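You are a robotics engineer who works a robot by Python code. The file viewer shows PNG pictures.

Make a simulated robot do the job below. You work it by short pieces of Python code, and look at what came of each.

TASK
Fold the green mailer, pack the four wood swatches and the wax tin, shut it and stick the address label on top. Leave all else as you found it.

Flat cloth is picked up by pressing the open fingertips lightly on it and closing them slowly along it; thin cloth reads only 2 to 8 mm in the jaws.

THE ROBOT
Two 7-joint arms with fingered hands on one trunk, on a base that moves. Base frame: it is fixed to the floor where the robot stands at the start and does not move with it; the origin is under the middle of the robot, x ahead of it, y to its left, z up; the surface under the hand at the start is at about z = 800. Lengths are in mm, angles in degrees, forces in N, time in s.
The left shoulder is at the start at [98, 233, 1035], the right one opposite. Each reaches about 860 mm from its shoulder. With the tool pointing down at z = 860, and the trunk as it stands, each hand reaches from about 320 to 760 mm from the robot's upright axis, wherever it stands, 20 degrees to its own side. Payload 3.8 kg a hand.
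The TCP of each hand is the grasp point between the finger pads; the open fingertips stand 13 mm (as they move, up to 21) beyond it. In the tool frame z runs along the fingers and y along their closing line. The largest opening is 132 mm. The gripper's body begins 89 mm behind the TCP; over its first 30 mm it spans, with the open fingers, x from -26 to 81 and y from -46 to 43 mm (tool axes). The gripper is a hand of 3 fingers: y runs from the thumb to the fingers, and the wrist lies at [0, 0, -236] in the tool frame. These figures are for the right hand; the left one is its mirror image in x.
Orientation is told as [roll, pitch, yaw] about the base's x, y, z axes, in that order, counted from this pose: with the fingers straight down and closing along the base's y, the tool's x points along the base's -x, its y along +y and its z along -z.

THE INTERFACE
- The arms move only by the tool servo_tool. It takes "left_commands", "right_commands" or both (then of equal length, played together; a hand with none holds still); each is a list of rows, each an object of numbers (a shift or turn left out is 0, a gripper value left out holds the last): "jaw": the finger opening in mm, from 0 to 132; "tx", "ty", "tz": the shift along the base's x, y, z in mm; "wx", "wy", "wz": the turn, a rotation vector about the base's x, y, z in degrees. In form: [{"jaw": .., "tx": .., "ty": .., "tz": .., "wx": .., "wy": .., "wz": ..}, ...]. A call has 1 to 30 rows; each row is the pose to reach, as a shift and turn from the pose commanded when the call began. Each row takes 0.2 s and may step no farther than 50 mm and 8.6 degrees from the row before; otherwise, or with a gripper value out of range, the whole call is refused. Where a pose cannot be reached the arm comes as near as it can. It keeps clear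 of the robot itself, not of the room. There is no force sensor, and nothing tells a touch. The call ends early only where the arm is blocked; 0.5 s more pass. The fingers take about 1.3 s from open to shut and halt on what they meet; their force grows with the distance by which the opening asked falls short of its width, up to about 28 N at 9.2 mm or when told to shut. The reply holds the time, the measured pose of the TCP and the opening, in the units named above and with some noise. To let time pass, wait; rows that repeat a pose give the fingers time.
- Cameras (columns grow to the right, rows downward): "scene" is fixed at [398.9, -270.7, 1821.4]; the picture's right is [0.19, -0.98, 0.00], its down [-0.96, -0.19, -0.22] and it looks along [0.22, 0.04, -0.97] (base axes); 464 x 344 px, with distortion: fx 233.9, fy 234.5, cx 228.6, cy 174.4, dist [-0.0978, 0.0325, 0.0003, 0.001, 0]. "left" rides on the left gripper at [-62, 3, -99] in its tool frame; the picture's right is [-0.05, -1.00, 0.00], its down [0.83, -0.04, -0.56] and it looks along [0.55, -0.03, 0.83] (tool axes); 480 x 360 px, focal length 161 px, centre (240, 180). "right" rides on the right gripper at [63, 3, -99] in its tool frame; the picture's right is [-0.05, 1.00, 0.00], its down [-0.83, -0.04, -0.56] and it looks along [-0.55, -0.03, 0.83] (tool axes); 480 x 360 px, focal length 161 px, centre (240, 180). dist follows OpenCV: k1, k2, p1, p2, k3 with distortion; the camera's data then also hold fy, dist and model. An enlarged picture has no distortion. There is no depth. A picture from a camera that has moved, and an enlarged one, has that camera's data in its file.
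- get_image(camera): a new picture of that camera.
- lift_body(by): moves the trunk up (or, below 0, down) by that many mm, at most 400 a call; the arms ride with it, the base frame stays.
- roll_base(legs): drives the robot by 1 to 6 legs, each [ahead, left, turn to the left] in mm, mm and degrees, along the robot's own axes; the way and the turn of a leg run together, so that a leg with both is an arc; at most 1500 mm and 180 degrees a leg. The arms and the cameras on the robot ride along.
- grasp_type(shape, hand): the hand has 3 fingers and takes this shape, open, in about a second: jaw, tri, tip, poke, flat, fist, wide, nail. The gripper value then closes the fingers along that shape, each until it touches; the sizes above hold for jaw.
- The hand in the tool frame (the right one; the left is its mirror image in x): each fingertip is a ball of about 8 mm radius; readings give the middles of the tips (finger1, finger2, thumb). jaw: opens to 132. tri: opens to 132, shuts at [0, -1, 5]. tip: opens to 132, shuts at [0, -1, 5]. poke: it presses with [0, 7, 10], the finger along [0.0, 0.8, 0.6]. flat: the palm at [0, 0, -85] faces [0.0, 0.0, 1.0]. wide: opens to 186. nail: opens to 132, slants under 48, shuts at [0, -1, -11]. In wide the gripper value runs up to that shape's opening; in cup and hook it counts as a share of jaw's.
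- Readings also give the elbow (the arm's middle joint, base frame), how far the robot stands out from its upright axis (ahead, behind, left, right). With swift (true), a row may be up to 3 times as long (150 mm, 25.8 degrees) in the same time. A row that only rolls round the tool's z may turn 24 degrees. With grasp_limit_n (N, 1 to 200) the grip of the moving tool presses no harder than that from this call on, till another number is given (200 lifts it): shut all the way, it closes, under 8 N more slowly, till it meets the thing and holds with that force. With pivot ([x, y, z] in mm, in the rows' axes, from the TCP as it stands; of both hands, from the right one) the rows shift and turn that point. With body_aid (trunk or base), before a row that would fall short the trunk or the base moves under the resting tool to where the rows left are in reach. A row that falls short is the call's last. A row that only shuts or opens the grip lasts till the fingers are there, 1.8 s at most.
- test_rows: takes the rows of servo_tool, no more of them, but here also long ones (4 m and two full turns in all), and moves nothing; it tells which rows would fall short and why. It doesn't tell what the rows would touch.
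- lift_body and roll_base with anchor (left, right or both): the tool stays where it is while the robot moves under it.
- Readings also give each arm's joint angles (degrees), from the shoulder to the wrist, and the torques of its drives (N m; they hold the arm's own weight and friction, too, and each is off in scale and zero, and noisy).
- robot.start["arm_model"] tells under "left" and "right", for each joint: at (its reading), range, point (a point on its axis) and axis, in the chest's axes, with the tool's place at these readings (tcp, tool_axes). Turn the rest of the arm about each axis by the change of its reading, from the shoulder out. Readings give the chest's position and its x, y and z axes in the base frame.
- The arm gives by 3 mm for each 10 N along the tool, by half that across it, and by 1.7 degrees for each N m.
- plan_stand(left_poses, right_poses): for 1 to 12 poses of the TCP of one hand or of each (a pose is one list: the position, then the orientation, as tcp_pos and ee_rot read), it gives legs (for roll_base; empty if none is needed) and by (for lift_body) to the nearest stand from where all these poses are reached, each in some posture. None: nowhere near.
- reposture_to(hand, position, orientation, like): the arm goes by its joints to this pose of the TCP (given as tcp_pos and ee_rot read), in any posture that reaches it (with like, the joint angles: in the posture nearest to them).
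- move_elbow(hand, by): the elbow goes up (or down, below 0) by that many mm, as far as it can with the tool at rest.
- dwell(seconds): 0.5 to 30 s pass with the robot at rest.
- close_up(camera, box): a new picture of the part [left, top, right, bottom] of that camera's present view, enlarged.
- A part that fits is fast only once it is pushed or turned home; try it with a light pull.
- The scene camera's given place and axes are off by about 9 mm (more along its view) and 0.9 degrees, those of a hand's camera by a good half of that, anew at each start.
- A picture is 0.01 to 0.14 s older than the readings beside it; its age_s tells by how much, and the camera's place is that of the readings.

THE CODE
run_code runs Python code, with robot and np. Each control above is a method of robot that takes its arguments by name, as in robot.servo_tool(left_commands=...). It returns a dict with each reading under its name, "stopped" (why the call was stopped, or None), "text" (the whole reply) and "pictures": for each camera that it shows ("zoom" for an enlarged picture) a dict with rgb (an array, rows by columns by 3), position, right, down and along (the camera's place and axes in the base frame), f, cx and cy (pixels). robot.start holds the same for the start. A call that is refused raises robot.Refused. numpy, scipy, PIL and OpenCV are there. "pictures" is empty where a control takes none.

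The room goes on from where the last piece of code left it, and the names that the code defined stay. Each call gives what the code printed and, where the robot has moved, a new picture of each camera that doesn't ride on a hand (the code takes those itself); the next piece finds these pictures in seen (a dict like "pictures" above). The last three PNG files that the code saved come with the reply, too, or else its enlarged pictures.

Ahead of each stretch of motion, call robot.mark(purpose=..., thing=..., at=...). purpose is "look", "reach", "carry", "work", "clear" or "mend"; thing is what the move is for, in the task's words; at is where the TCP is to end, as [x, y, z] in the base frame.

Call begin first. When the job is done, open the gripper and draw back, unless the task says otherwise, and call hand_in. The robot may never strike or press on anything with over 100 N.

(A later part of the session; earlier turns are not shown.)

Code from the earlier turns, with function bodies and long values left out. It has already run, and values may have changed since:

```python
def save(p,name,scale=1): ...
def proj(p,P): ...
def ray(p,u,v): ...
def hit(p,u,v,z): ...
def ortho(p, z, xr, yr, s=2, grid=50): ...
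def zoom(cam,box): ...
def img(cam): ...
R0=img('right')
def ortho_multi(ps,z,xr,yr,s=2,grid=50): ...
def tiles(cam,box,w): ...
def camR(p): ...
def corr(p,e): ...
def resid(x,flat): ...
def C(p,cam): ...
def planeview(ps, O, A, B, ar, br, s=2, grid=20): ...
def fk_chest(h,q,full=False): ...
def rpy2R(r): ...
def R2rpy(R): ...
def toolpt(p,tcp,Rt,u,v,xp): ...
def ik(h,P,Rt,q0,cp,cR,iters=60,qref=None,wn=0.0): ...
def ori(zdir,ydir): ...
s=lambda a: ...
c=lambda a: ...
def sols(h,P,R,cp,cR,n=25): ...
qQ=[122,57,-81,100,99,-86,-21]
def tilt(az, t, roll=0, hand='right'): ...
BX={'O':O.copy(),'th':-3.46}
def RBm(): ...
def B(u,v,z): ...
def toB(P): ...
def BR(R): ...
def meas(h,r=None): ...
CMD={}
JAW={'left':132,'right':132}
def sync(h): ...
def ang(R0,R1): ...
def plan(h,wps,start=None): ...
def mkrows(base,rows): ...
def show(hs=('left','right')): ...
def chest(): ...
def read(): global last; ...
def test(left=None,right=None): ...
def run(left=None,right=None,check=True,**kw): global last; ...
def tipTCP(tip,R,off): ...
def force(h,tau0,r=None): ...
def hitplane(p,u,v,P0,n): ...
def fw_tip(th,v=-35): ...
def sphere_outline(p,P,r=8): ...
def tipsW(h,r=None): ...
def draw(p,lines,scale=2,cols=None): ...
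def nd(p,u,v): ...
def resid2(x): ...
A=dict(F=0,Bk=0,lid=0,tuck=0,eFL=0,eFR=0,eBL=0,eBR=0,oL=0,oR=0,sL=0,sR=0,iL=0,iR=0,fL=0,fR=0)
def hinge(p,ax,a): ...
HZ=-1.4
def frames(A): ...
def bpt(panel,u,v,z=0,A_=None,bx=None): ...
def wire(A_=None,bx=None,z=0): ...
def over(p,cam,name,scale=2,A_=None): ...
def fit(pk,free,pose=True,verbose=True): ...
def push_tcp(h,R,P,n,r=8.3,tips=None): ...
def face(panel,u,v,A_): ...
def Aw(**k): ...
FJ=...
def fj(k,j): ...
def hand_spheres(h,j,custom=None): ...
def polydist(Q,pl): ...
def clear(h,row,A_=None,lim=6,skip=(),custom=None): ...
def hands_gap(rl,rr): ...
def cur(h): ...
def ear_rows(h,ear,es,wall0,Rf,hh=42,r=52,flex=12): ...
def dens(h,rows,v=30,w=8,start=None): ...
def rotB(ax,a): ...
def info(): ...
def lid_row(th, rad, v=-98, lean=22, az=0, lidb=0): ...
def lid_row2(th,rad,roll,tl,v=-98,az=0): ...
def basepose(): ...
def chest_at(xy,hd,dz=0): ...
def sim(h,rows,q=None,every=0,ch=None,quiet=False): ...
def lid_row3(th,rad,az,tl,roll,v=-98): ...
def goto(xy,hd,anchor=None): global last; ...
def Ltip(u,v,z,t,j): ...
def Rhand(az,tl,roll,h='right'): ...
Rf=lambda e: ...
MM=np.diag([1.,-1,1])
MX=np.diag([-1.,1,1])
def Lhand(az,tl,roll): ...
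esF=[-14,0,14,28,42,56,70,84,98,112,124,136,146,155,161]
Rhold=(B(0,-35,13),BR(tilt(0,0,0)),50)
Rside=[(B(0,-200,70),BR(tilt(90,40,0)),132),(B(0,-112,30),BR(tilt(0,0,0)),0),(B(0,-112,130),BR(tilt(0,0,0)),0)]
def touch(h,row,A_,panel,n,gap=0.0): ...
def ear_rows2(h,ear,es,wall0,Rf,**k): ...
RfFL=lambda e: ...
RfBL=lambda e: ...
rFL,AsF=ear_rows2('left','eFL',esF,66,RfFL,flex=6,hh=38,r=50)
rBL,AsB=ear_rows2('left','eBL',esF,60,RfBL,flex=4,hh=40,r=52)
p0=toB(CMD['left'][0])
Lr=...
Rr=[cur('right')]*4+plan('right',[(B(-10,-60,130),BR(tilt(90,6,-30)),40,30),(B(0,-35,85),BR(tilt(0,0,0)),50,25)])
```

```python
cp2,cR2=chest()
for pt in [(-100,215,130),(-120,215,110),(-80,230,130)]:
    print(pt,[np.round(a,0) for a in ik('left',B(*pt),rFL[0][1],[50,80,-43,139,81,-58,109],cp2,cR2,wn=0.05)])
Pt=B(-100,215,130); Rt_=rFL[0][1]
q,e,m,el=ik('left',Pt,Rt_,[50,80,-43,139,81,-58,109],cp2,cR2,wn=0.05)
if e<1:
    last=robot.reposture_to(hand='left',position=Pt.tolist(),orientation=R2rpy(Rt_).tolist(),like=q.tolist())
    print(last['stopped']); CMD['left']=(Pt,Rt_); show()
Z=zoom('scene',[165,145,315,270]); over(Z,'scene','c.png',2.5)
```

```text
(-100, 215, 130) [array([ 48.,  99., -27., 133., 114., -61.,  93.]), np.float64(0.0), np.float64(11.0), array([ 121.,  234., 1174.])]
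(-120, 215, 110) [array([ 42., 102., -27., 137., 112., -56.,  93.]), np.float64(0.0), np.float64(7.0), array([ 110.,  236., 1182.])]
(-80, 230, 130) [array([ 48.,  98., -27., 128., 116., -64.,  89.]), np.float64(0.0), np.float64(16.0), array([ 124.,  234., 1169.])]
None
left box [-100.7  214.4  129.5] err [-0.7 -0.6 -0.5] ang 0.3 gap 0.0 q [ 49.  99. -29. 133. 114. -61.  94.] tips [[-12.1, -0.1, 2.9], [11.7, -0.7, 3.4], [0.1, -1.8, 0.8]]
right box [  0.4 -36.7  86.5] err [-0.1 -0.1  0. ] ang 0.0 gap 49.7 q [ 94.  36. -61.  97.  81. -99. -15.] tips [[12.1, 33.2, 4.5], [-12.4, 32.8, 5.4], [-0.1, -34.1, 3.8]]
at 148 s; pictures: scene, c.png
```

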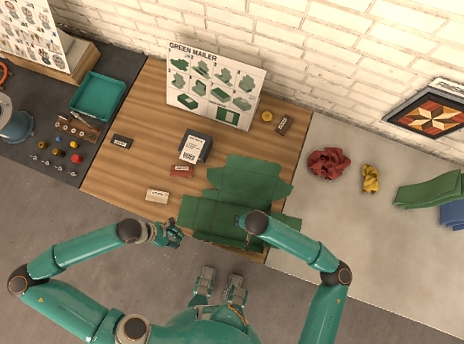

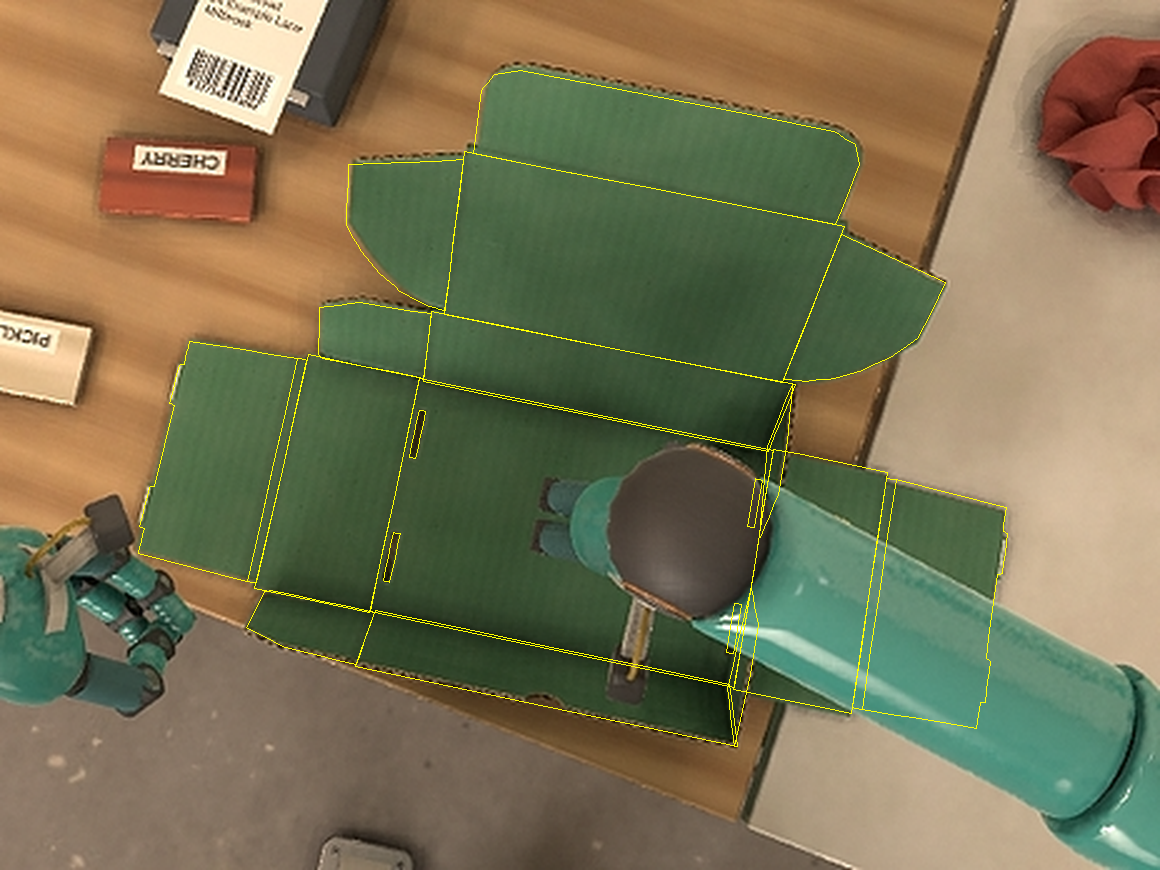

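```python
tR0=last['right_joint torques']
Rr=plan('right',[(B(0,-35,22),BR(tilt(0,0,0)),50,22),(B(0,-35,4),None,50,6)])
rF=[(B(-148,170,26),rFL[0][1],0)]+rFL[1:]
Lr=plan('left',[(B(-145,190,75),None,0,30)]); Lr+=dens('left',rF,25,start=Lr[-1])
print(len(Rr),[clear('left',r_,Aw(),lim=3) for r_ in Lr[:7]],[clear('right',r_,lim=3) for r_ in Rr[:4]])
robot.mark(purpose='work',thing='green mailer front left ear',at=Lr[-1][0].tolist())
run(left=Lr,right=Rr); print(force('right',tR0))
A.update(eFL=158,F=61); Z=zoom('scene',[175,185,265,255]); over(Z,'scene','c.png',2.5); over(img('left'),'left','a.png')
```

```text
6 [{}, {}, {}, {}, {}, {}, {'eFL': ('f1_2', -0.0)}] [{}, {}, {}, {}]
left box [-60.8  72.3  41.5] err [-0.6 -0.4 -0.8] ang 0.2 gap 0.0 q [ 61.  59. -44. 115.  94. -72.  -4.] tips [[-12.4, -0.9, 3.1], [11.7, -0.7, 3.4], [0.1, -1.8, 0.8]]
right box [ -0.2 -34.5  13.8] err [-0.2  0.5  9.8] ang 0.5 gap 50.1 q [ 87.  34. -65.  95.  74. -92. -18.] tips [[12.1, 33.2, 4.5], [-12.4, 32.8, 5.4], [-0.1, -34.1, 3.8]]
[-4.5 -5.1 22.5]
at 155 s; pictures: scene, c.png, a.png
```

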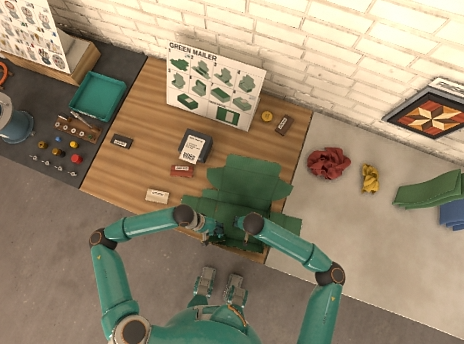

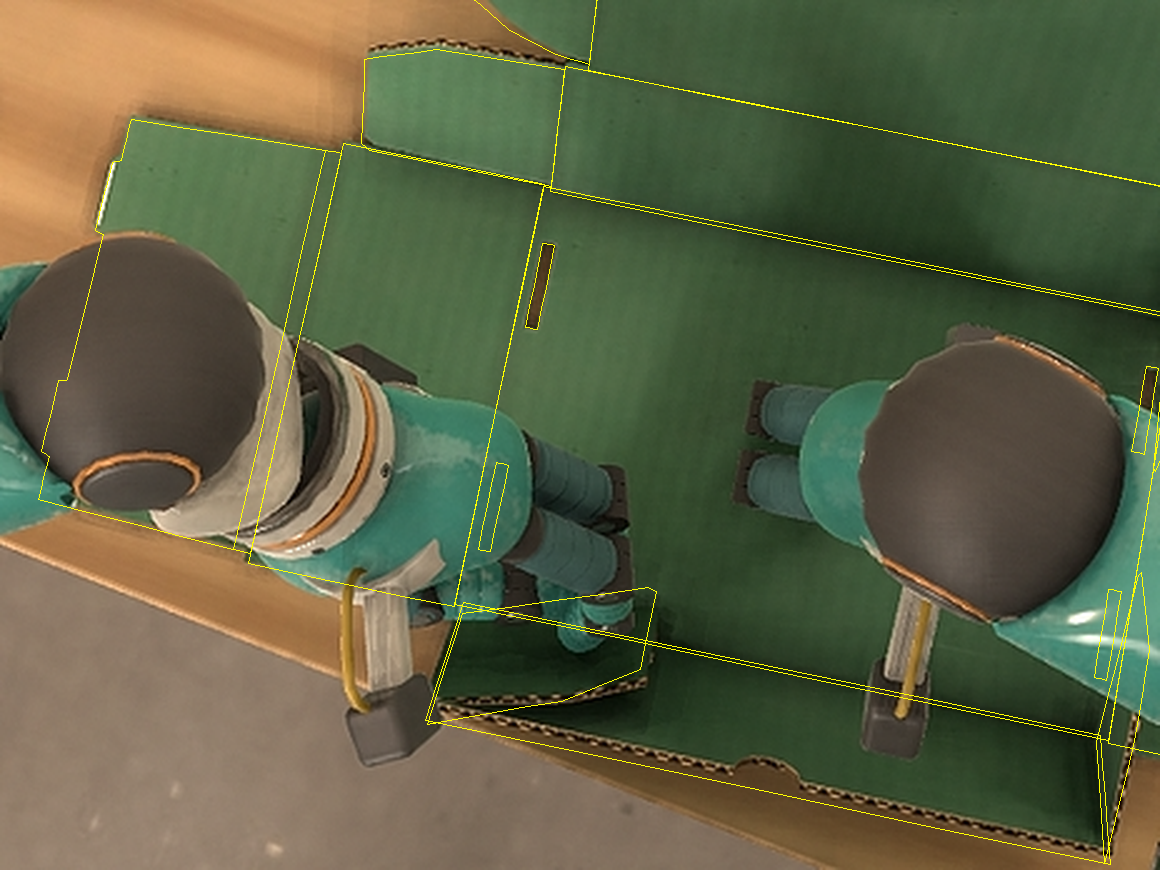

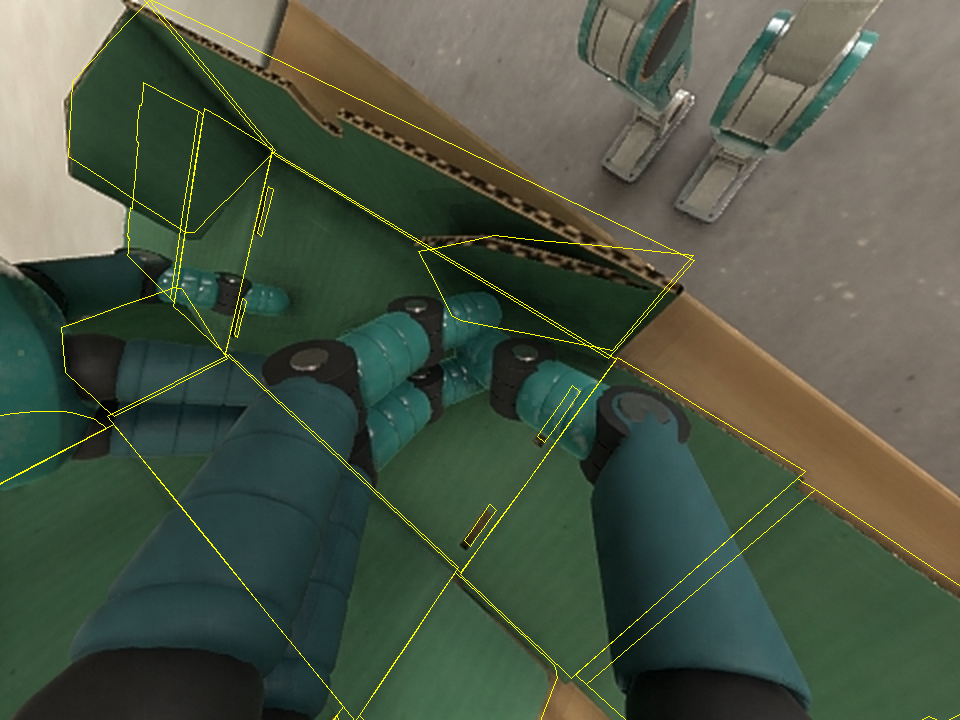

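```python
ZD=zoom('scene',[165,120,225,165]); Zc=C(ZD,'scene')
for top,bot in [((590,600),(617,668)),((728,266),(745,362))]:
    Pb=hit(Zc,bot[0]/2,bot[1]/2,800.3); d=ray(Zc,top[0]/2,top[1]/2); o=Zc['position']; t=((Pb-o)[:2]@d[:2])/(d[:2]@d[:2]); print(Pb.round(0),(o+t*d).round(0))
def tri(p1,uv1,p2,uv2):
    d1=ray(p1,*uv1); d2=ray(p2,*uv2); o1,o2=p1['position'],p2['position']
    t=np.linalg.lstsq(np.stack([d1,-d2],1),o2-o1,rcond=None)[0]; a,b=o1+t[0]*d1,o2+t[1]*d2; return (a+b)/2,np.linalg.norm(a-b)
print(tri(Zc,(111,295.5),C(R0,'right'),(370+733/2*80/480,225+338/2*80/480)))
for uv in [(380,233),(627,321),(475,686),(222,591),(348,130),(728,266),(590,600),(205,465)]: P=hit(Zc,uv[0]/2,uv[1]/2,900); print(P.round(0),toB(P).round(0))
ZG=zoom('scene',[140,150,210,205]); save(ZG,'a.png',2.5)
```

```text
[ 636. -113.  800.] [ 636. -113.  875.]
[ 738. -130.  800.] [ 738. -130.  880.]
(array([617.40449911, -12.14307192, 875.50627403]), np.float64(1.3857045960011738))
[721. -37. 900.] [312. 281.  97.]
[ 710. -109.  900.] [301. 208.  97.]
[600. -92. 900.] [191. 226.  97.]
[612. -19. 900.] [204. 299.  97.]
[748. -21. 900.] [340. 297.  97.]
[ 731. -133.  900.] [322. 184.  97.]
[ 630. -117.  900.] [221. 201.  97.]
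[646.  -6. 900.] [237. 312.  97.]
at 155 s; pictures: a.png
```

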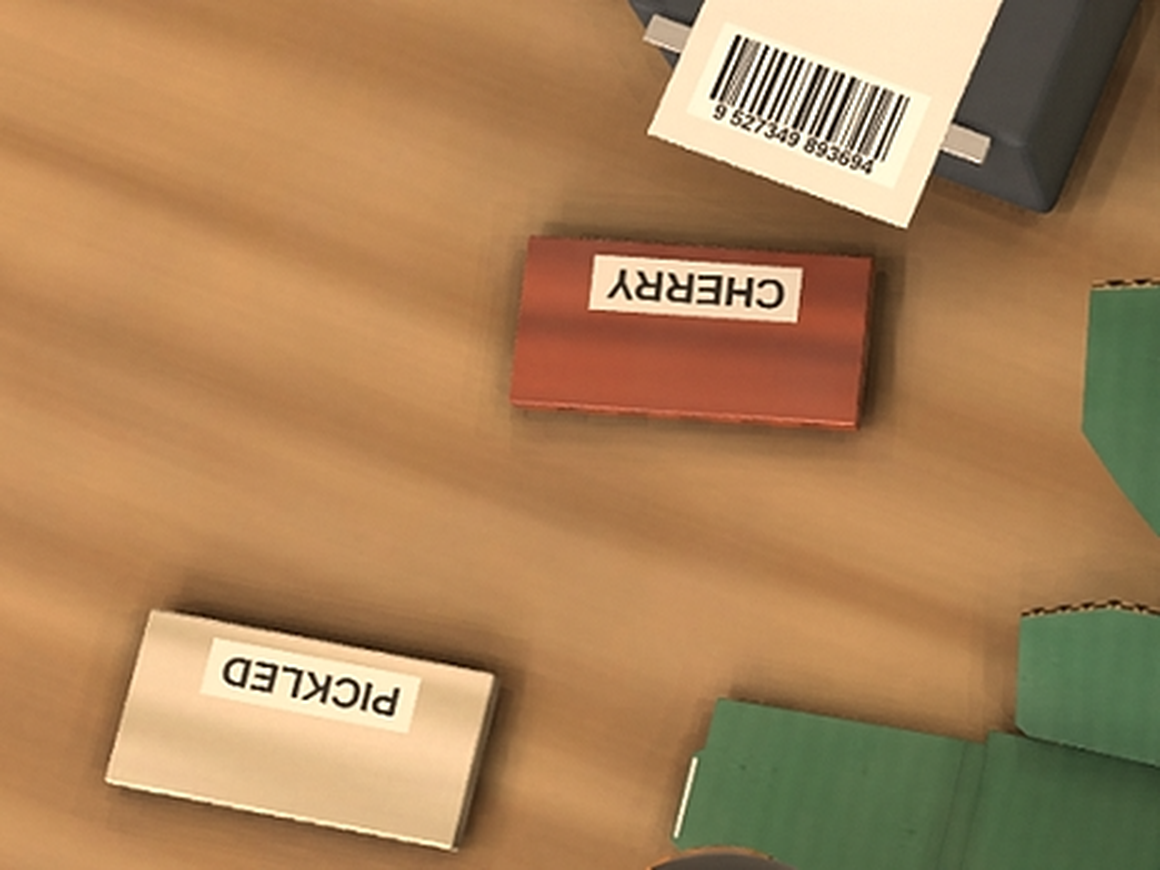

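```python
Zg=C(ZG,'scene')
OBST={'label':([hit(Zc,u/2,v/2,875.5)[:2] for u,v in [(380,233),(627,321),(475,686),(222,591)]],874,876.5),
'holder':([hit(Zc,u/2,v/2,875)[:2] for u,v in [(348,130),(730,264),(592,606),(203,468)]],800,875),
'cherry':([hit(Zg,u/2.5,v/2.5,815)[:2] for u,v in [(529,237),(875,257),(858,425),(511,402)]],800,816),
'pickled':([hit(Zg,u/2.5,v/2.5,815)[:2] for u,v in [(152,610),(496,674),(456,850),(106,780)]],800,816)}
def obst(h,row,custom=None):
    P,R,j=row; nm,S,rad=hand_spheres(h,j,custom); W=P+S@R.T; res={}
    for n,(pl,z0,z1) in OBST.items():
        Q=W.copy(); dz=np.maximum(0,np.maximum(z0-W[:,2],W[:,2]-z1)); Q[:,2]=HZ+dz
        d=polydist(Q,pl)+1.4-rad; i=d.argmin()
        if d[i]<12: res[n]=(nm[i],round(float(d[i]),1))
    return res
A.update(eFL=92,F=65)
rel,_=ear_rows2('left','eFL',[150,132,112,95,82],65,lambda e:RfFL(max(e,110)),flex=0,hh=38,r=52)
rBL,AsB=ear_rows2('left','eBL',[-10]+esF[1:-1]+[160],59,RfBL,flex=3,hh=40,r=52)
Lr=dens('left',rel,22); n0=len(Lr)
Lr+=plan('left',[(B(10,195,55),BR(Lhand(95,42,-35)),0,32),(B(85,212,45),BR(Lhand(104,50,-52)),0,32),(B(120,195,28),BR(Lhand(108,55,-55)),0,22)],Lr[-1]); Lr+=dens('left',rBL,25,start=Lr[-1])
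for r_ in Lr[n0:n0+14]: print(toB(r_[0]).round(0),clear('left',r_,lim=5),obst('left',r_))
sim('left',Lr); print(test(left=Lr))
```

```text
[-23. 160.  52.] {} {}
[ -6. 178.  54.] {} {}
[ 10. 195.  55.] {} {}
[ 29. 199.  52.] {} {}
[ 47. 204.  50.] {} {}
[ 66. 208.  48.] {} {}
[ 85. 212.  45.] {} {}
[103. 204.  36.] {} {}
[120. 195.  28.] {} {}
[122. 179.  23.] {} {'label': ('blk', 3.0)}
[124. 164.  18.] {} {'label': ('blk', -5.1)}
[116. 167.  22.] {'eBL': ('f1_2', -0.1)} {'label': ('blk', 3.3)}
[103. 169.  30.] {'eBL': ('f1_2', -7.3)} {}
[ 91. 167.  37.] {'eBL': ('thtip', -4.1)} {}
left n 36 worst err, margin [ 0.  16.8] end q [ 57.  56. -40. 113.  63. -58.  73.]
True
at 155 s; pictures: scene
```

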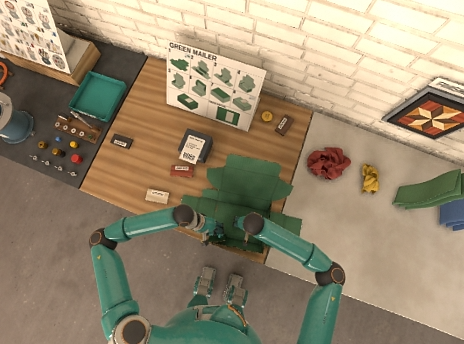

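```python
RfBL=lambda e: Lhand(np.interp(e,[0,90,143],[100,84,58]),np.interp(e,[0,90,143],[52,46,42]),np.interp(e,[0,90,143],[-48,-36,-22]))
esB=[-5]+esF[2:-1]+[160]
rBL,AsB=ear_rows2('left','eBL',esB,59,RfBL,flex=3,hh=42,r=56)
Lr=dens('left',rel,22); n0=len(Lr)
Lr+=plan('left',[(B(10,195,55),BR(Lhand(95,42,-35)),0,32),(B(85,210,45),BR(Lhand(98,50,-46)),0,32),(B(120,196,30),BR(Lhand(99,52,-48)),0,22)],Lr[-1]); Lr+=dens('left',rBL,25,start=Lr[-1])
for r_ in Lr[n0+4:n0+12]: print(toB(r_[0]).round(0),clear('left',r_,lim=5),obst('left',r_))
for e,rw,A_ in zip(esB,rBL,AsB): print(e,toB(rw[0]).round(0),clear('left',rw,A_),obst('left',rw),hands_gap(rw,Rhold)[2])
```

```text
[ 60. 205.  48.] {} {}
[ 85. 210.  45.] {} {}
[102. 203.  38.] {} {}
[120. 196.  30.] {} {}
[118. 173.  22.] {'eBL': ('f1_3', 4.9)} {}
[101. 175.  32.] {'eBL': ('th_3', -6.4)} {}
[ 88. 173.  39.] {'eBL': ('f2_3', -6.1)} {}
[ 77. 168.  45.] {'eBL': ('f2_2', -1.3)} {}
-5 [118. 173.  22.] {'eBL': ('f1_3', -0.0)} {} 163
14 [101. 175.  32.] {'eBL': ('f1tip', 0.0)} {} 155
28 [ 88. 173.  39.] {'eBL': ('f1tip', 0.0)} {} 146
42 [ 77. 168.  45.] {'eBL': ('f1tip', -0.0)} {} 136
56 [ 67. 160.  50.] {'eBL': ('f1tip', -0.0)} {} 124
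70 [ 59. 149.  55.] {'eBL': ('f1tip', 0.1)} {} 112
84 [ 55. 137.  58.] {'eBL': ('f1tip', 0.0)} {} 99
98 [ 52. 124.  59.] {'eBL': ('f1tip', -0.0)} {} 85
112 [ 52. 111.  59.] {'eBL': ('f1tip', -0.0)} {} 73
124 [54. 99. 58.] {'eBL': ('f1tip', -0.0)} {} 64
136 [57. 88. 56.] {'eBL': ('f1tip', -0.0)} {} 58
146 [62. 78. 54.] {'eBL': ('f1tip', -0.1)} {} 54
155 [69. 69. 53.] {'eBL': ('f1tip', 0.0)} {} 47
160 [73. 64. 52.] {'eBL': ('f2tip', -0.0)} {} 43
at 155 s; pictures: none, as the robot has not moved
```

```python
rBL=[];AsB=[]
for e in esB:
    a_,b_=ear_rows2('left','eBL',[e],59,RfBL,flex=3,hh=np.interp(e,[0,90],[42,27]),r=55); rBL+=a_; AsB+=b_
Lr=Lr[:n0+8]; Lr+=dens('left',rBL,25,start=Lr[-1])
print([clear('left',rw,A_) for rw,A_ in zip(rBL,AsB)][-4:])
robot.mark(purpose='work',thing='green mailer back left ear',at=Lr[-1][0].tolist())
run(left=Lr)
A.update(eBL=158,Bk=56); Z=zoom('scene',[175,160,275,245]); over(Z,'scene','c.png',2.5); over(img('left'),'left','a.png')
```

```text
[{'eBL': ('f1tip', -0.0)}, {'eBL': ('f1tip', -0.1)}, {'eBL': ('f1tip', 0.0)}, {'eBL': ('f2tip', -0.0)}]
left box [65.8 64.8 39.4] err [ 1.2 -0.4  0.2] ang 0.2 gap 0.0 q [ 58.  56. -42. 114.  62. -56.  75.] tips [[-12.4, -0.9, 3.1], [11.7, -0.7, 3.4], [0.1, -1.8, 0.8]]
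at 163 s; pictures: scene, c.png, a.png
```

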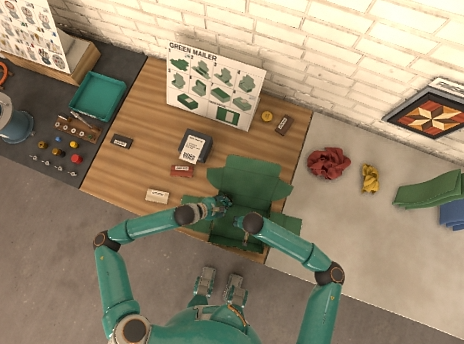

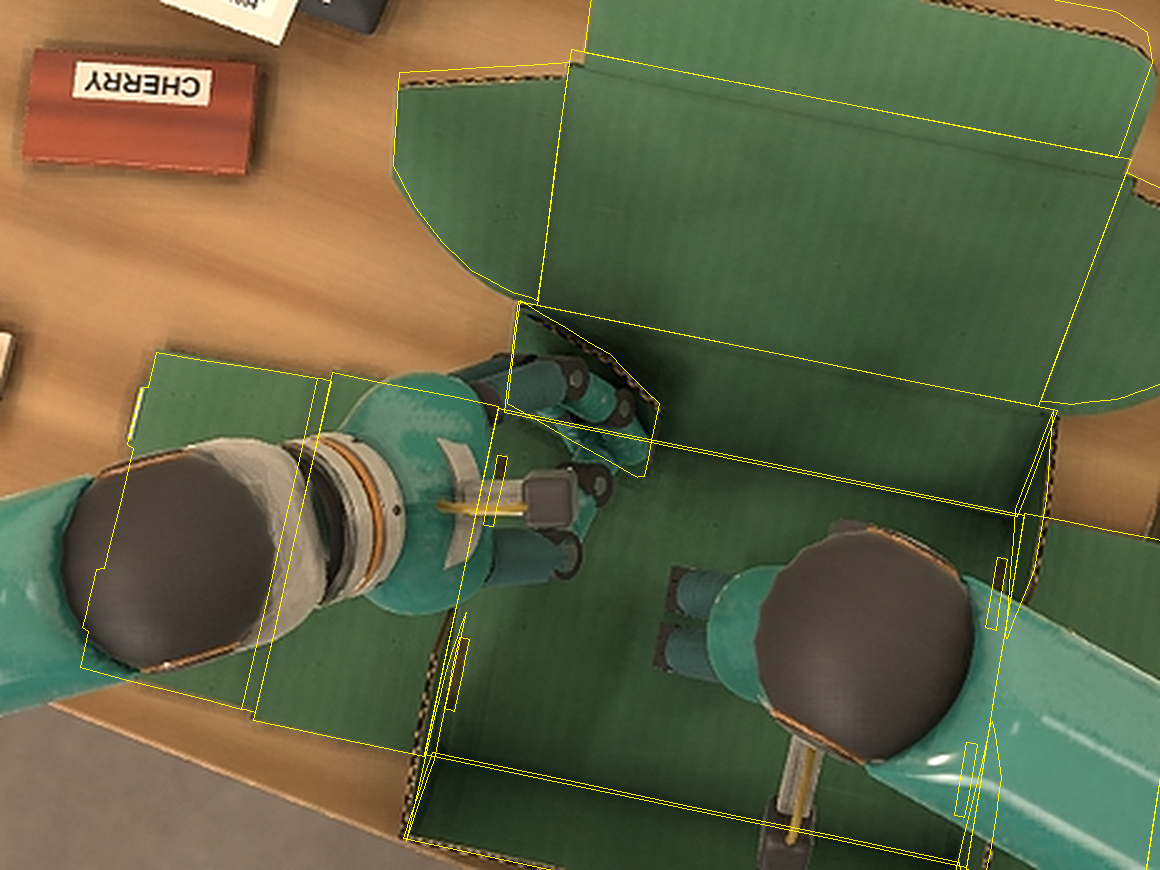

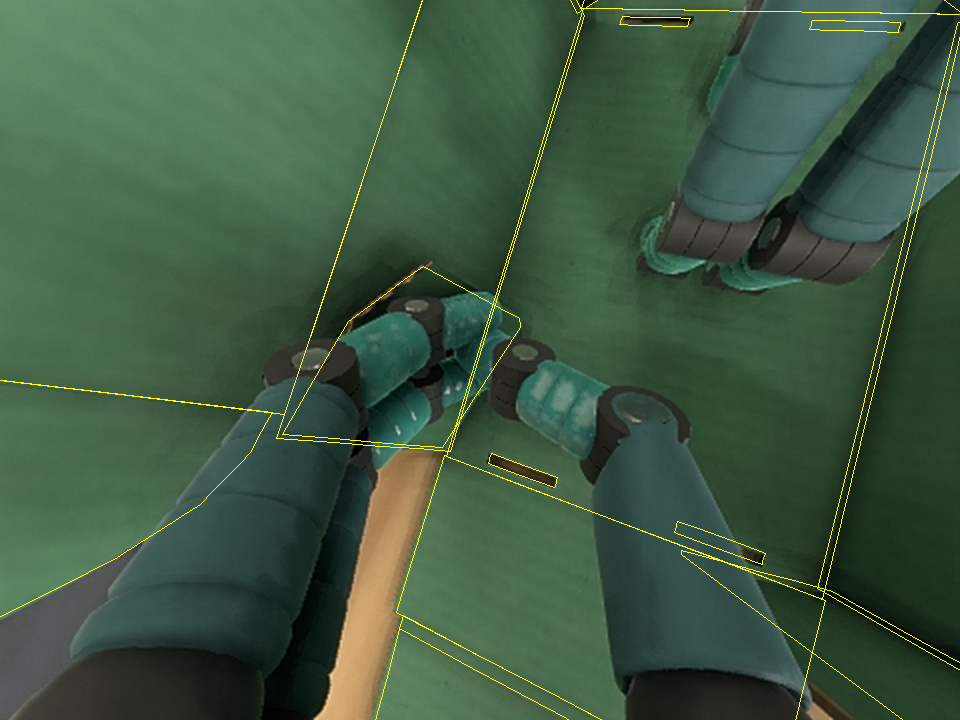

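```python
A.update(eFL=89,eBL=90,Bk=58.5)
rel,As=ear_rows2('left','eBL',[148,130,112,95,82],59,lambda e:RfBL(max(e,100)),flex=0,hh=30,r=56)
print([clear('left',rw,A_,lim=3) for rw,A_ in zip(rel,As)])
Rst=BR(Lhand(90,78,0))
Lr=dens('left',rel,22); Lr+=plan('left',[(B(22,160,48),Rst,0,15)],Lr[-1])
print([(clear('left',rw,lim=3),obst('left',rw)) for rw in Lr[-5:]])
robot.mark(purpose='reach',thing='green mailer front and back walls',at=B(0,100,42).tolist())
if run(left=Lr):
    last=robot.grasp_type(shape='wide',hand='left'); JAW['left']=186; show(['left'])
Z=zoom('scene',[140,145,290,265]); over(Z,'scene','c.png',2.5); F1=img('left'); over(F1,'left','a.png')
```

```text
[{'eBL': ('f1tip', -0.1)}, {'eBL': ('f1tip', -0.0)}, {'eBL': ('f1tip', -0.0)}, {'eBL': ('f1tip', 0.0)}, {'eBL': ('f1tip', -0.0)}]
[({}, {}), ({}, {}), ({}, {}), ({}, {}), ({}, {})]
left box [ 23.6 160.9  47.7] err [ 1.6  0.9 -0.3] ang 0.4 gap 0.0 q [ 36.  57. -24.  86. 138. -65.  -2.] tips [[-12.4, -0.9, 3.1], [11.7, -0.7, 3.4], [0.1, -1.8, 0.8]]
left box [ 23.6 160.7  47.4] err [ 1.6  0.7 -0.6] ang 0.3 gap 145.2 q [ 36.  57. -24.  86. 138. -65.  -2.] tips [[-11.8, 96.6, -8.8], [12.8, 98.3, -8.7], [0.4, -95.0, -9.7]]
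at 167 s; pictures: scene, c.png, a.png
```

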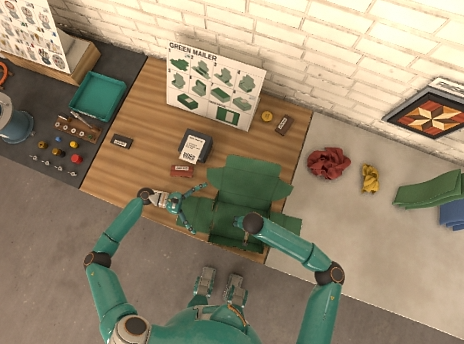

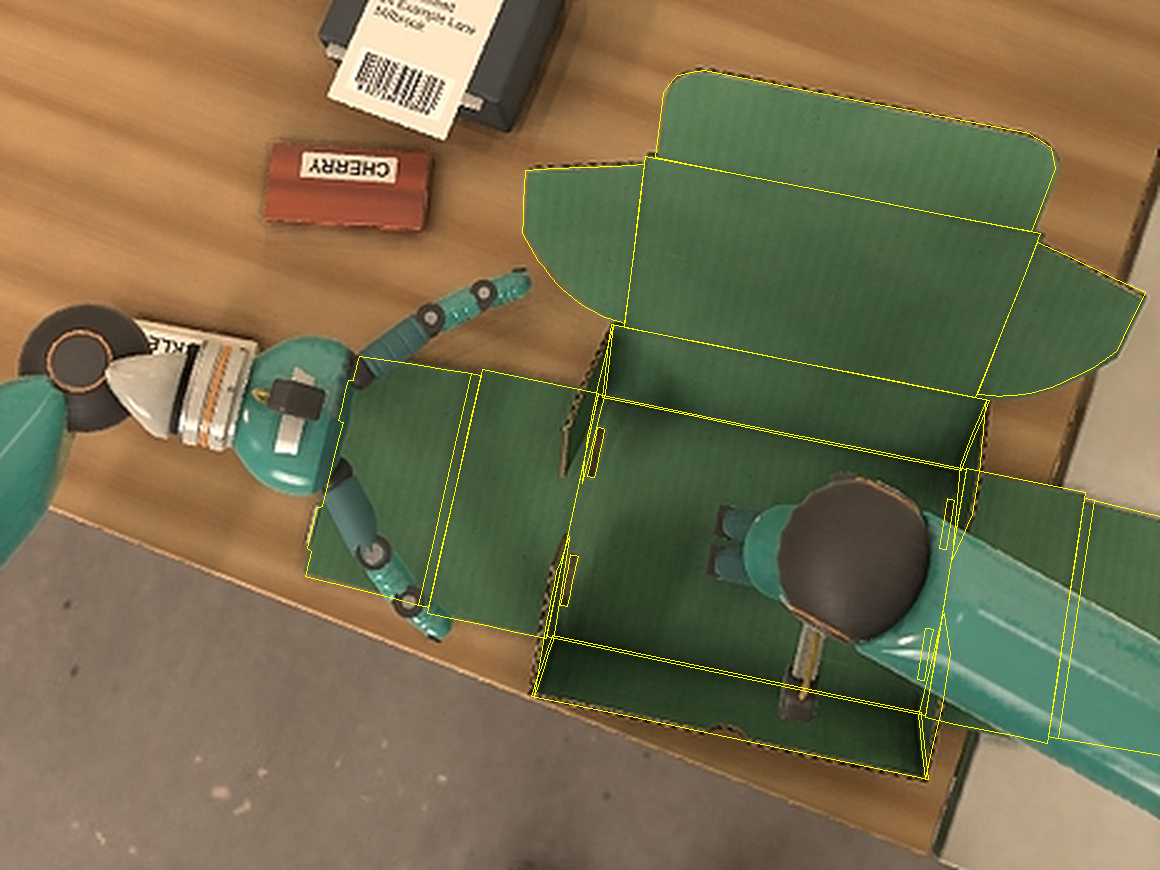

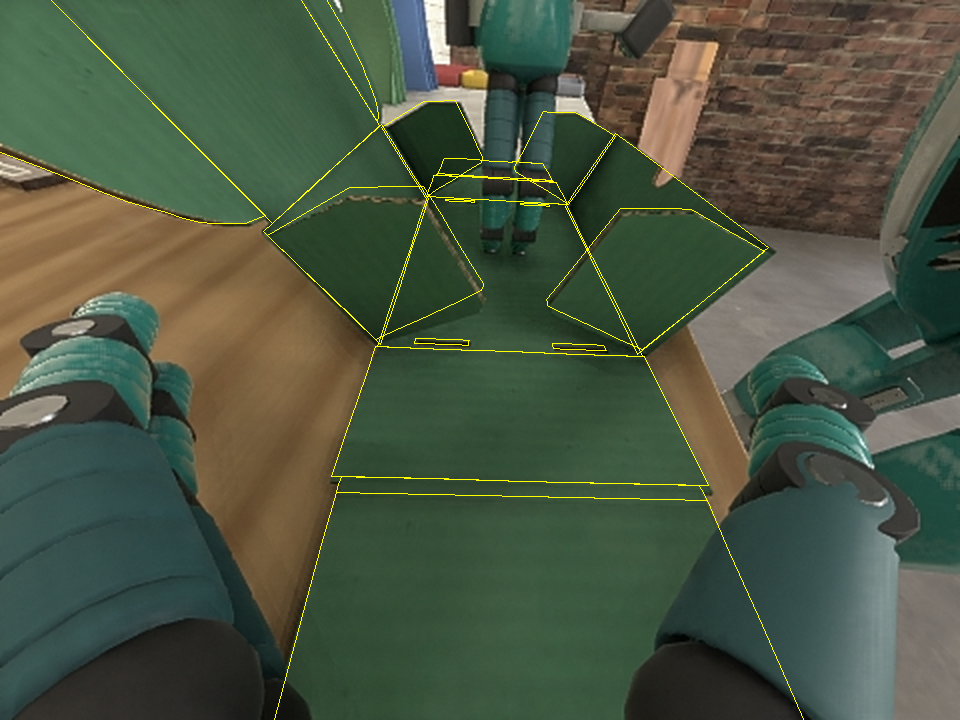

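```python
A['eBL']=84
FJ['f'][186]=[(66,-58),(90,-33),(102,-13)]; FJ['t'][186]=[(-65,-58),(-90,-33),(-102,-13)]
def strad_pose(fu,fv,psi,z=36,j=186):
    R=BR(Lhand(90+psi,80,0)); tip=np.array([0,102,-13.]); return (B(fu,fv,z)-R@tip,R,j)
S=[strad_pose(124,140,8,40),strad_pose(124,101,8),strad_pose(108,101,8),strad_pose(96,102,8),strad_pose(96,106,4),strad_pose(96,108,0)]
for rw,bk in zip(S,(58.5,58.5,70,82,82,82)): print(toB(rw[0]).round(0),clear('left',rw,Aw(Bk=bk),lim=8),obst('left',rw))
Lr=plan('left',[S[0]+(20,),S[1]+(14,),S[2]+(8,),S[3]+(6,),S[4]+(6,2),S[5]+(6,2)])
robot.mark(purpose='work',thing='green mailer front and back walls',at=B(0,100,36).tolist())
run(left=Lr); print(toB(tipsW('left')).round(1))
A['Bk']=80; Z=zoom('scene',[165,160,285,260]); over(Z,'scene','c.png',2.5); F1=img('left'); over(F1,'left','a.png')
```

```text
[ 21. 142.  38.] {'iL': ('blk', 7.4)} {}
[ 21. 103.  34.] {'Bk': ('f1_2', -0.5), 'lid': ('f1_3', 4.1), 'eBL': ('f1_2', -0.5), 'eFL': ('thtip', 7.3), 'iL': ('blk', 3.4), 'fL': ('f1_2', 3.3), 'table': ('blk', 6.2)} {}
[  5. 103.  34.] {'F': ('thtip', 7.7), 'Bk': ('f1_3', -2.3), 'eBL': ('f1_3', -2.3), 'eFL': ('thtip', 7.7), 'iL': ('blk', 3.4), 'table': ('blk', 6.2)} {}
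[ -7. 104.  34.] {'Bk': ('f1_3', -2.0), 'eBL': ('f1_3', -2.0), 'iL': ('blk', 3.4), 'table': ('blk', 6.2)} {}
[ -7. 100.  34.] {'F': ('th_3', 7.1), 'Bk': ('f1_3', -0.7), 'eBL': ('f1_3', -0.7), 'eFL': ('th_3', 7.1), 'iL': ('blk', 3.4), 'table': ('blk', 6.2)} {}
[-6. 95. 34.] {'F': ('th_3', 0.4), 'Bk': ('f1_3', -0.6), 'eBL': ('f1_3', -0.6), 'eFL': ('th_3', 0.4), 'iL': ('blk', 3.4), 'table': ('blk', 6.2)} {}
left box [-4.2 95.9 31.9] err [ 1.8  0.7 -1.8] ang 0.3 gap 185.3 q [ 35.  52. -27.  94. 134. -56.   0.] tips [[-11.9, 100.9, -12.0], [12.0, 102.2, -12.3], [-0.4, -102.3, -15.8]]
[[  96.7  105.2   45.7]
 [  98.1  109.6   22.2]
 [-106.4  111.9   35. ]]
at 171 s; pictures: scene, c.png, a.png
```

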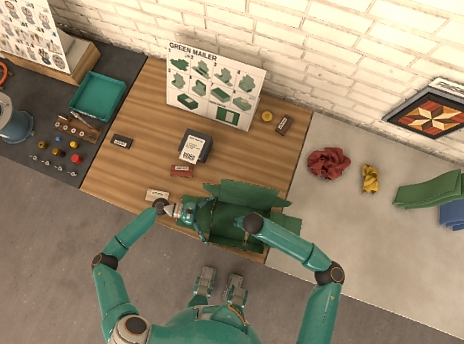

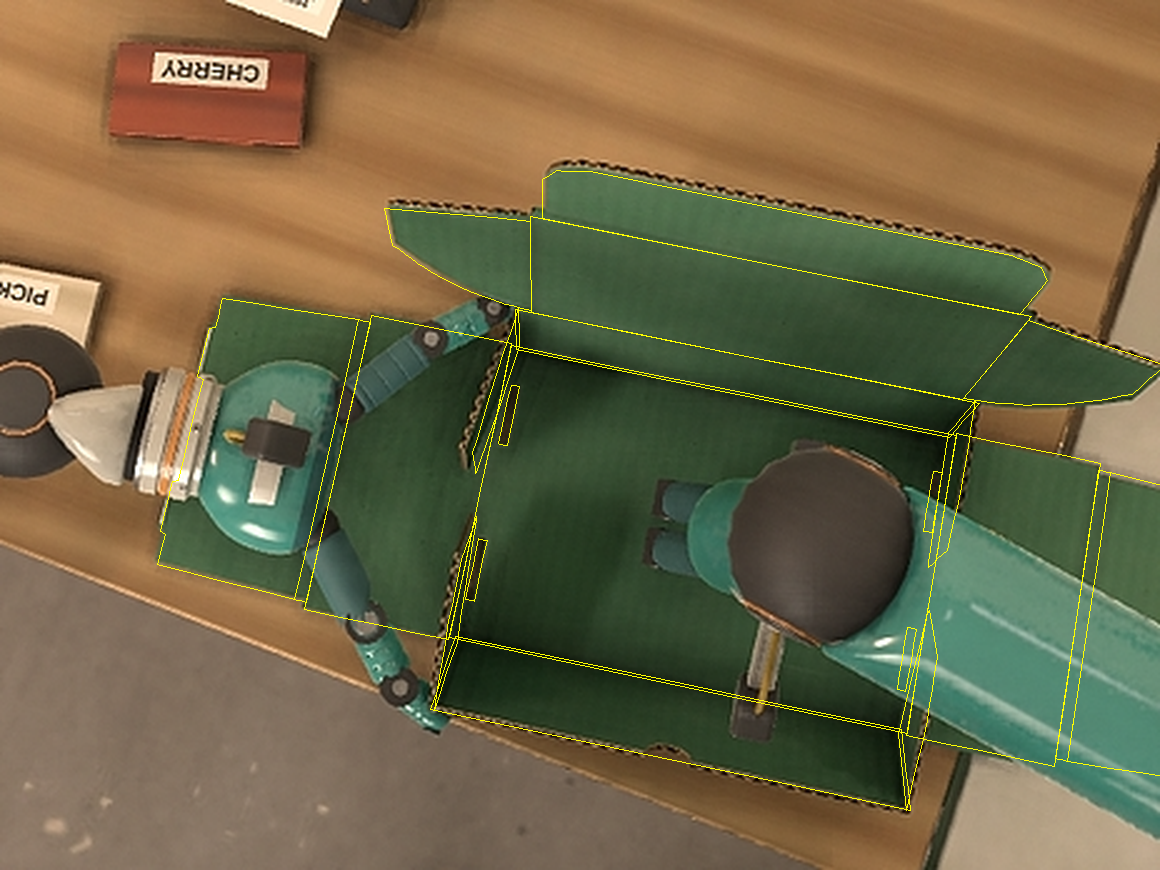

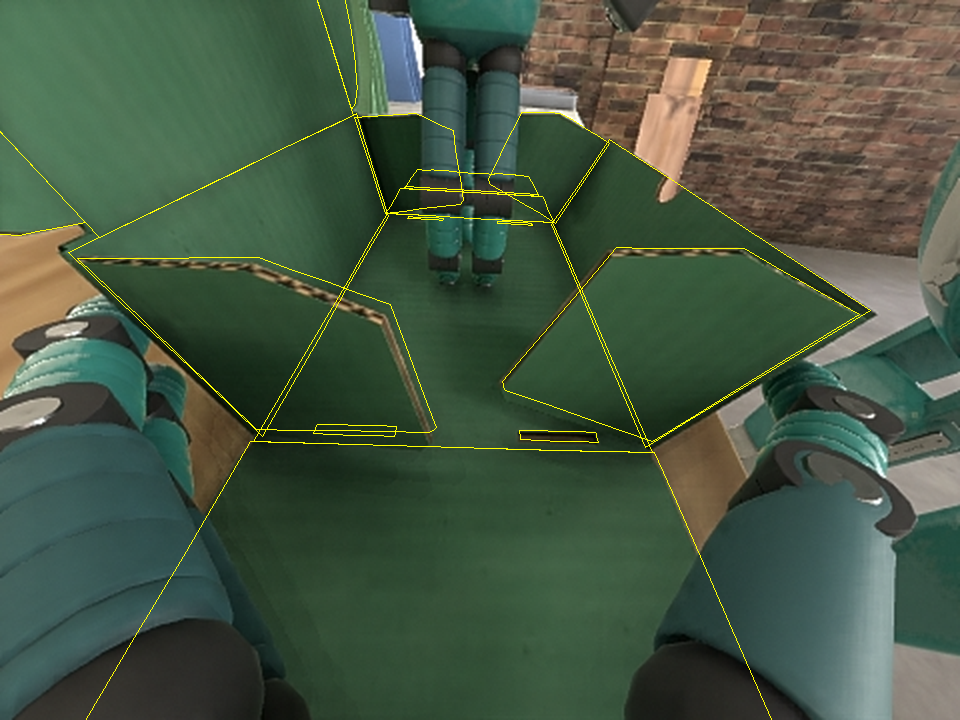

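```python
Rst=BR(Lhand(90,80,0))
Lr=[(B(-6,95,35),Rst,180),(B(-5,95,36),Rst,174),(B(-4,96,37),Rst,168),(B(-2.5,97,38),Rst,162),(B(-1.5,98,38),Rst,157),(B(-1.5,98,38),Rst,157)]
run(left=Lr); print(toB(tipsW('left')).round(1))
A['Bk']=89; A['F']=89; Z=zoom('scene',[165,160,285,260]); over(Z,'scene','c.png',2.5); F1=img('left'); over(F1,'left','a.png')
```

```text
left box [-0.7 98.4 38.2] err [0.8 0.4 0.2] ang 0.3 gap 166.9 q [ 35.  53. -27.  94. 134. -57.   0.] tips [[-12.3, 90.3, -5.5], [12.4, 88.8, -4.3], [0.5, -90.8, -7.1]]
[[ 89.6 101.3  51.3]
 [ 88.1 104.4  26.7]
 [-91.5 105.9  38.9]]
at 173 s; pictures: scene, c.png, a.png
```

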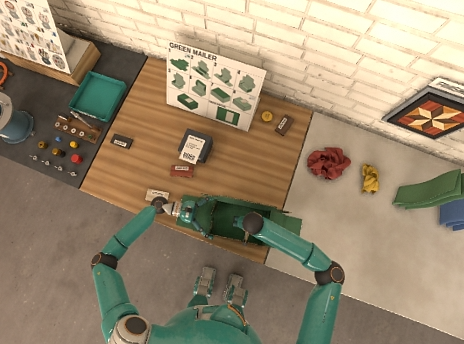

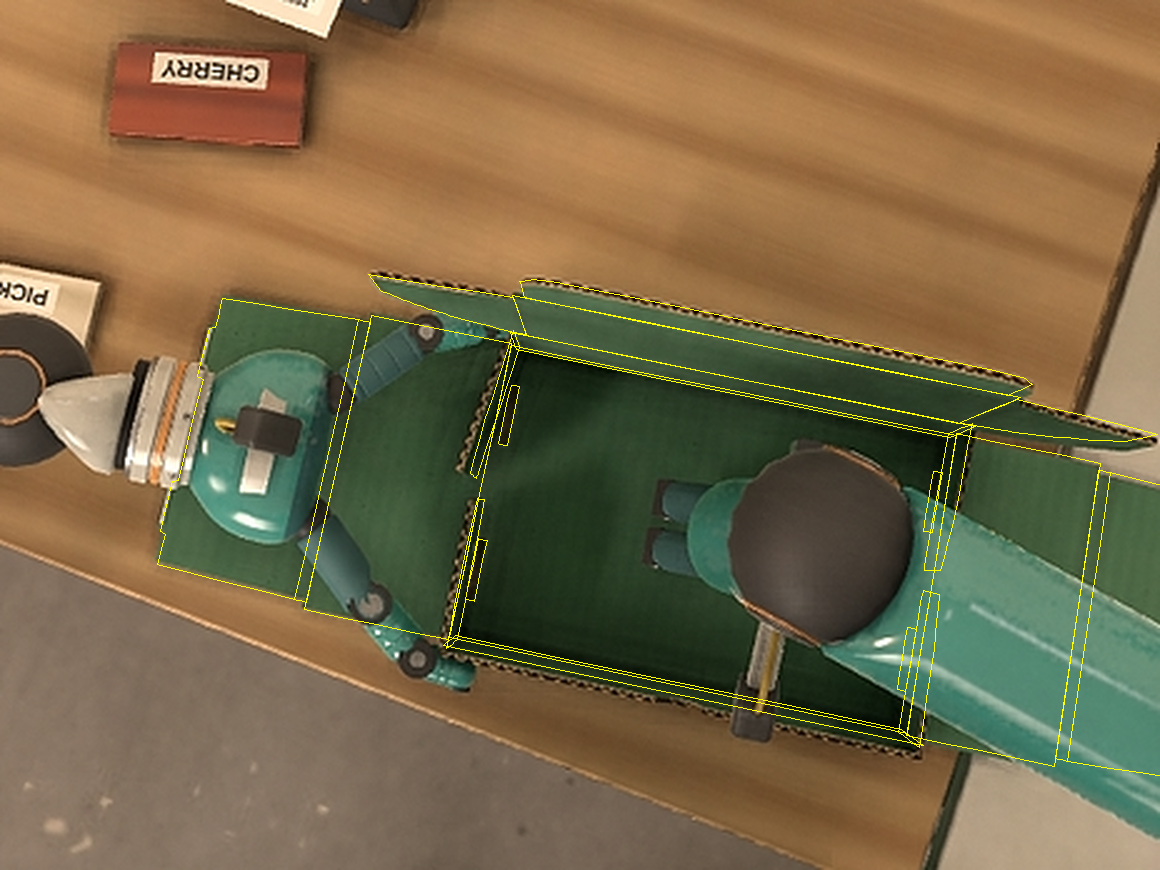

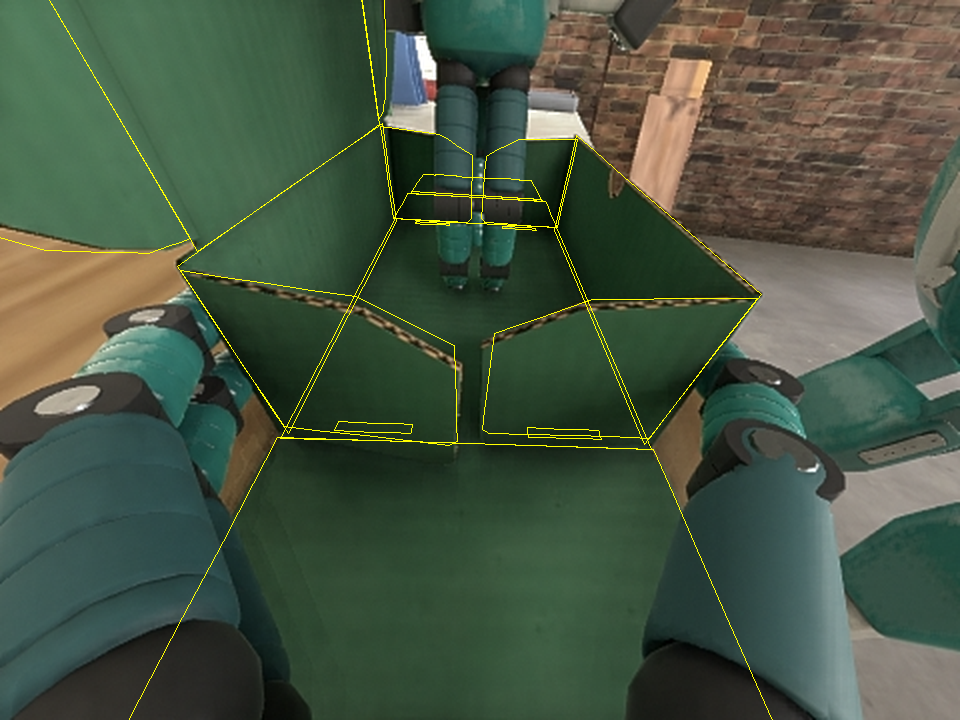

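```python
def digit_pose(h,which,P,tl,j,g=None):
    """hand in the v-z plane at u=P[0], thumb outside; put the thumb's or the fingers' tip centre at P (box frame)"""
    R=tilt(90,tl,0); R=R if h=='right' else MM@R@MX; R=BR(R)
    t=fj('t' if which=='t' else 'f',j)[2]; return (B(*P)-R@np.array([0,t[0],t[1]]),R,j)
pre=digit_pose('right','t',(0,-285,9),45,50)
Rr=plan('right',[(B(0,-35,30),None,45,14),(B(0,-40,112),None,45,28),(B(0,-170,120),BR(tilt(90,18,0)),50,38),(pre[0]+[0,0,30],BR(tilt(90,38,0)),50,34),pre+(15,)])
print([clear('right',r_,lim=4) for r_ in Rr])
robot.mark(purpose='reach',thing='green mailer right side wall',at=pre[0].tolist())
run(right=Rr); show(['left'])
Z=zoom('scene',[165,170,325,280]); over(Z,'scene','c.png',2.5); F1=img('left'); over(F1,'left','a.png'); R4=img('right'); over(R4,'right','b.png')
```

```text
[{}, {}, {}, {}, {}, {}, {}, {}, {}, {}, {}, {}, {}, {}, {'table': ('thtip', 3.8)}]
right box [   0.5 -264.2   35.8] err [ 0.5 -0.8  0.4] ang 0.4 gap 49.7 q [ 49.  69. -30.  89. 116. -74. -77.] tips [[11.8, 33.7, 4.6], [-12.4, 32.0, 6.1], [0.7, -34.1, 4.1]]
left box [-0.1 99.6 38.6] err [1.4 1.6 0.6] ang 0.1 gap 152.7 q [ 35.  53. -27.  94. 134. -57.   0.] tips [[-12.0, 82.8, 0.6], [12.2, 84.2, -0.5], [-0.5, -86.1, -1.4]]
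at 176 s; pictures: scene, c.png, a.png, b.png
```

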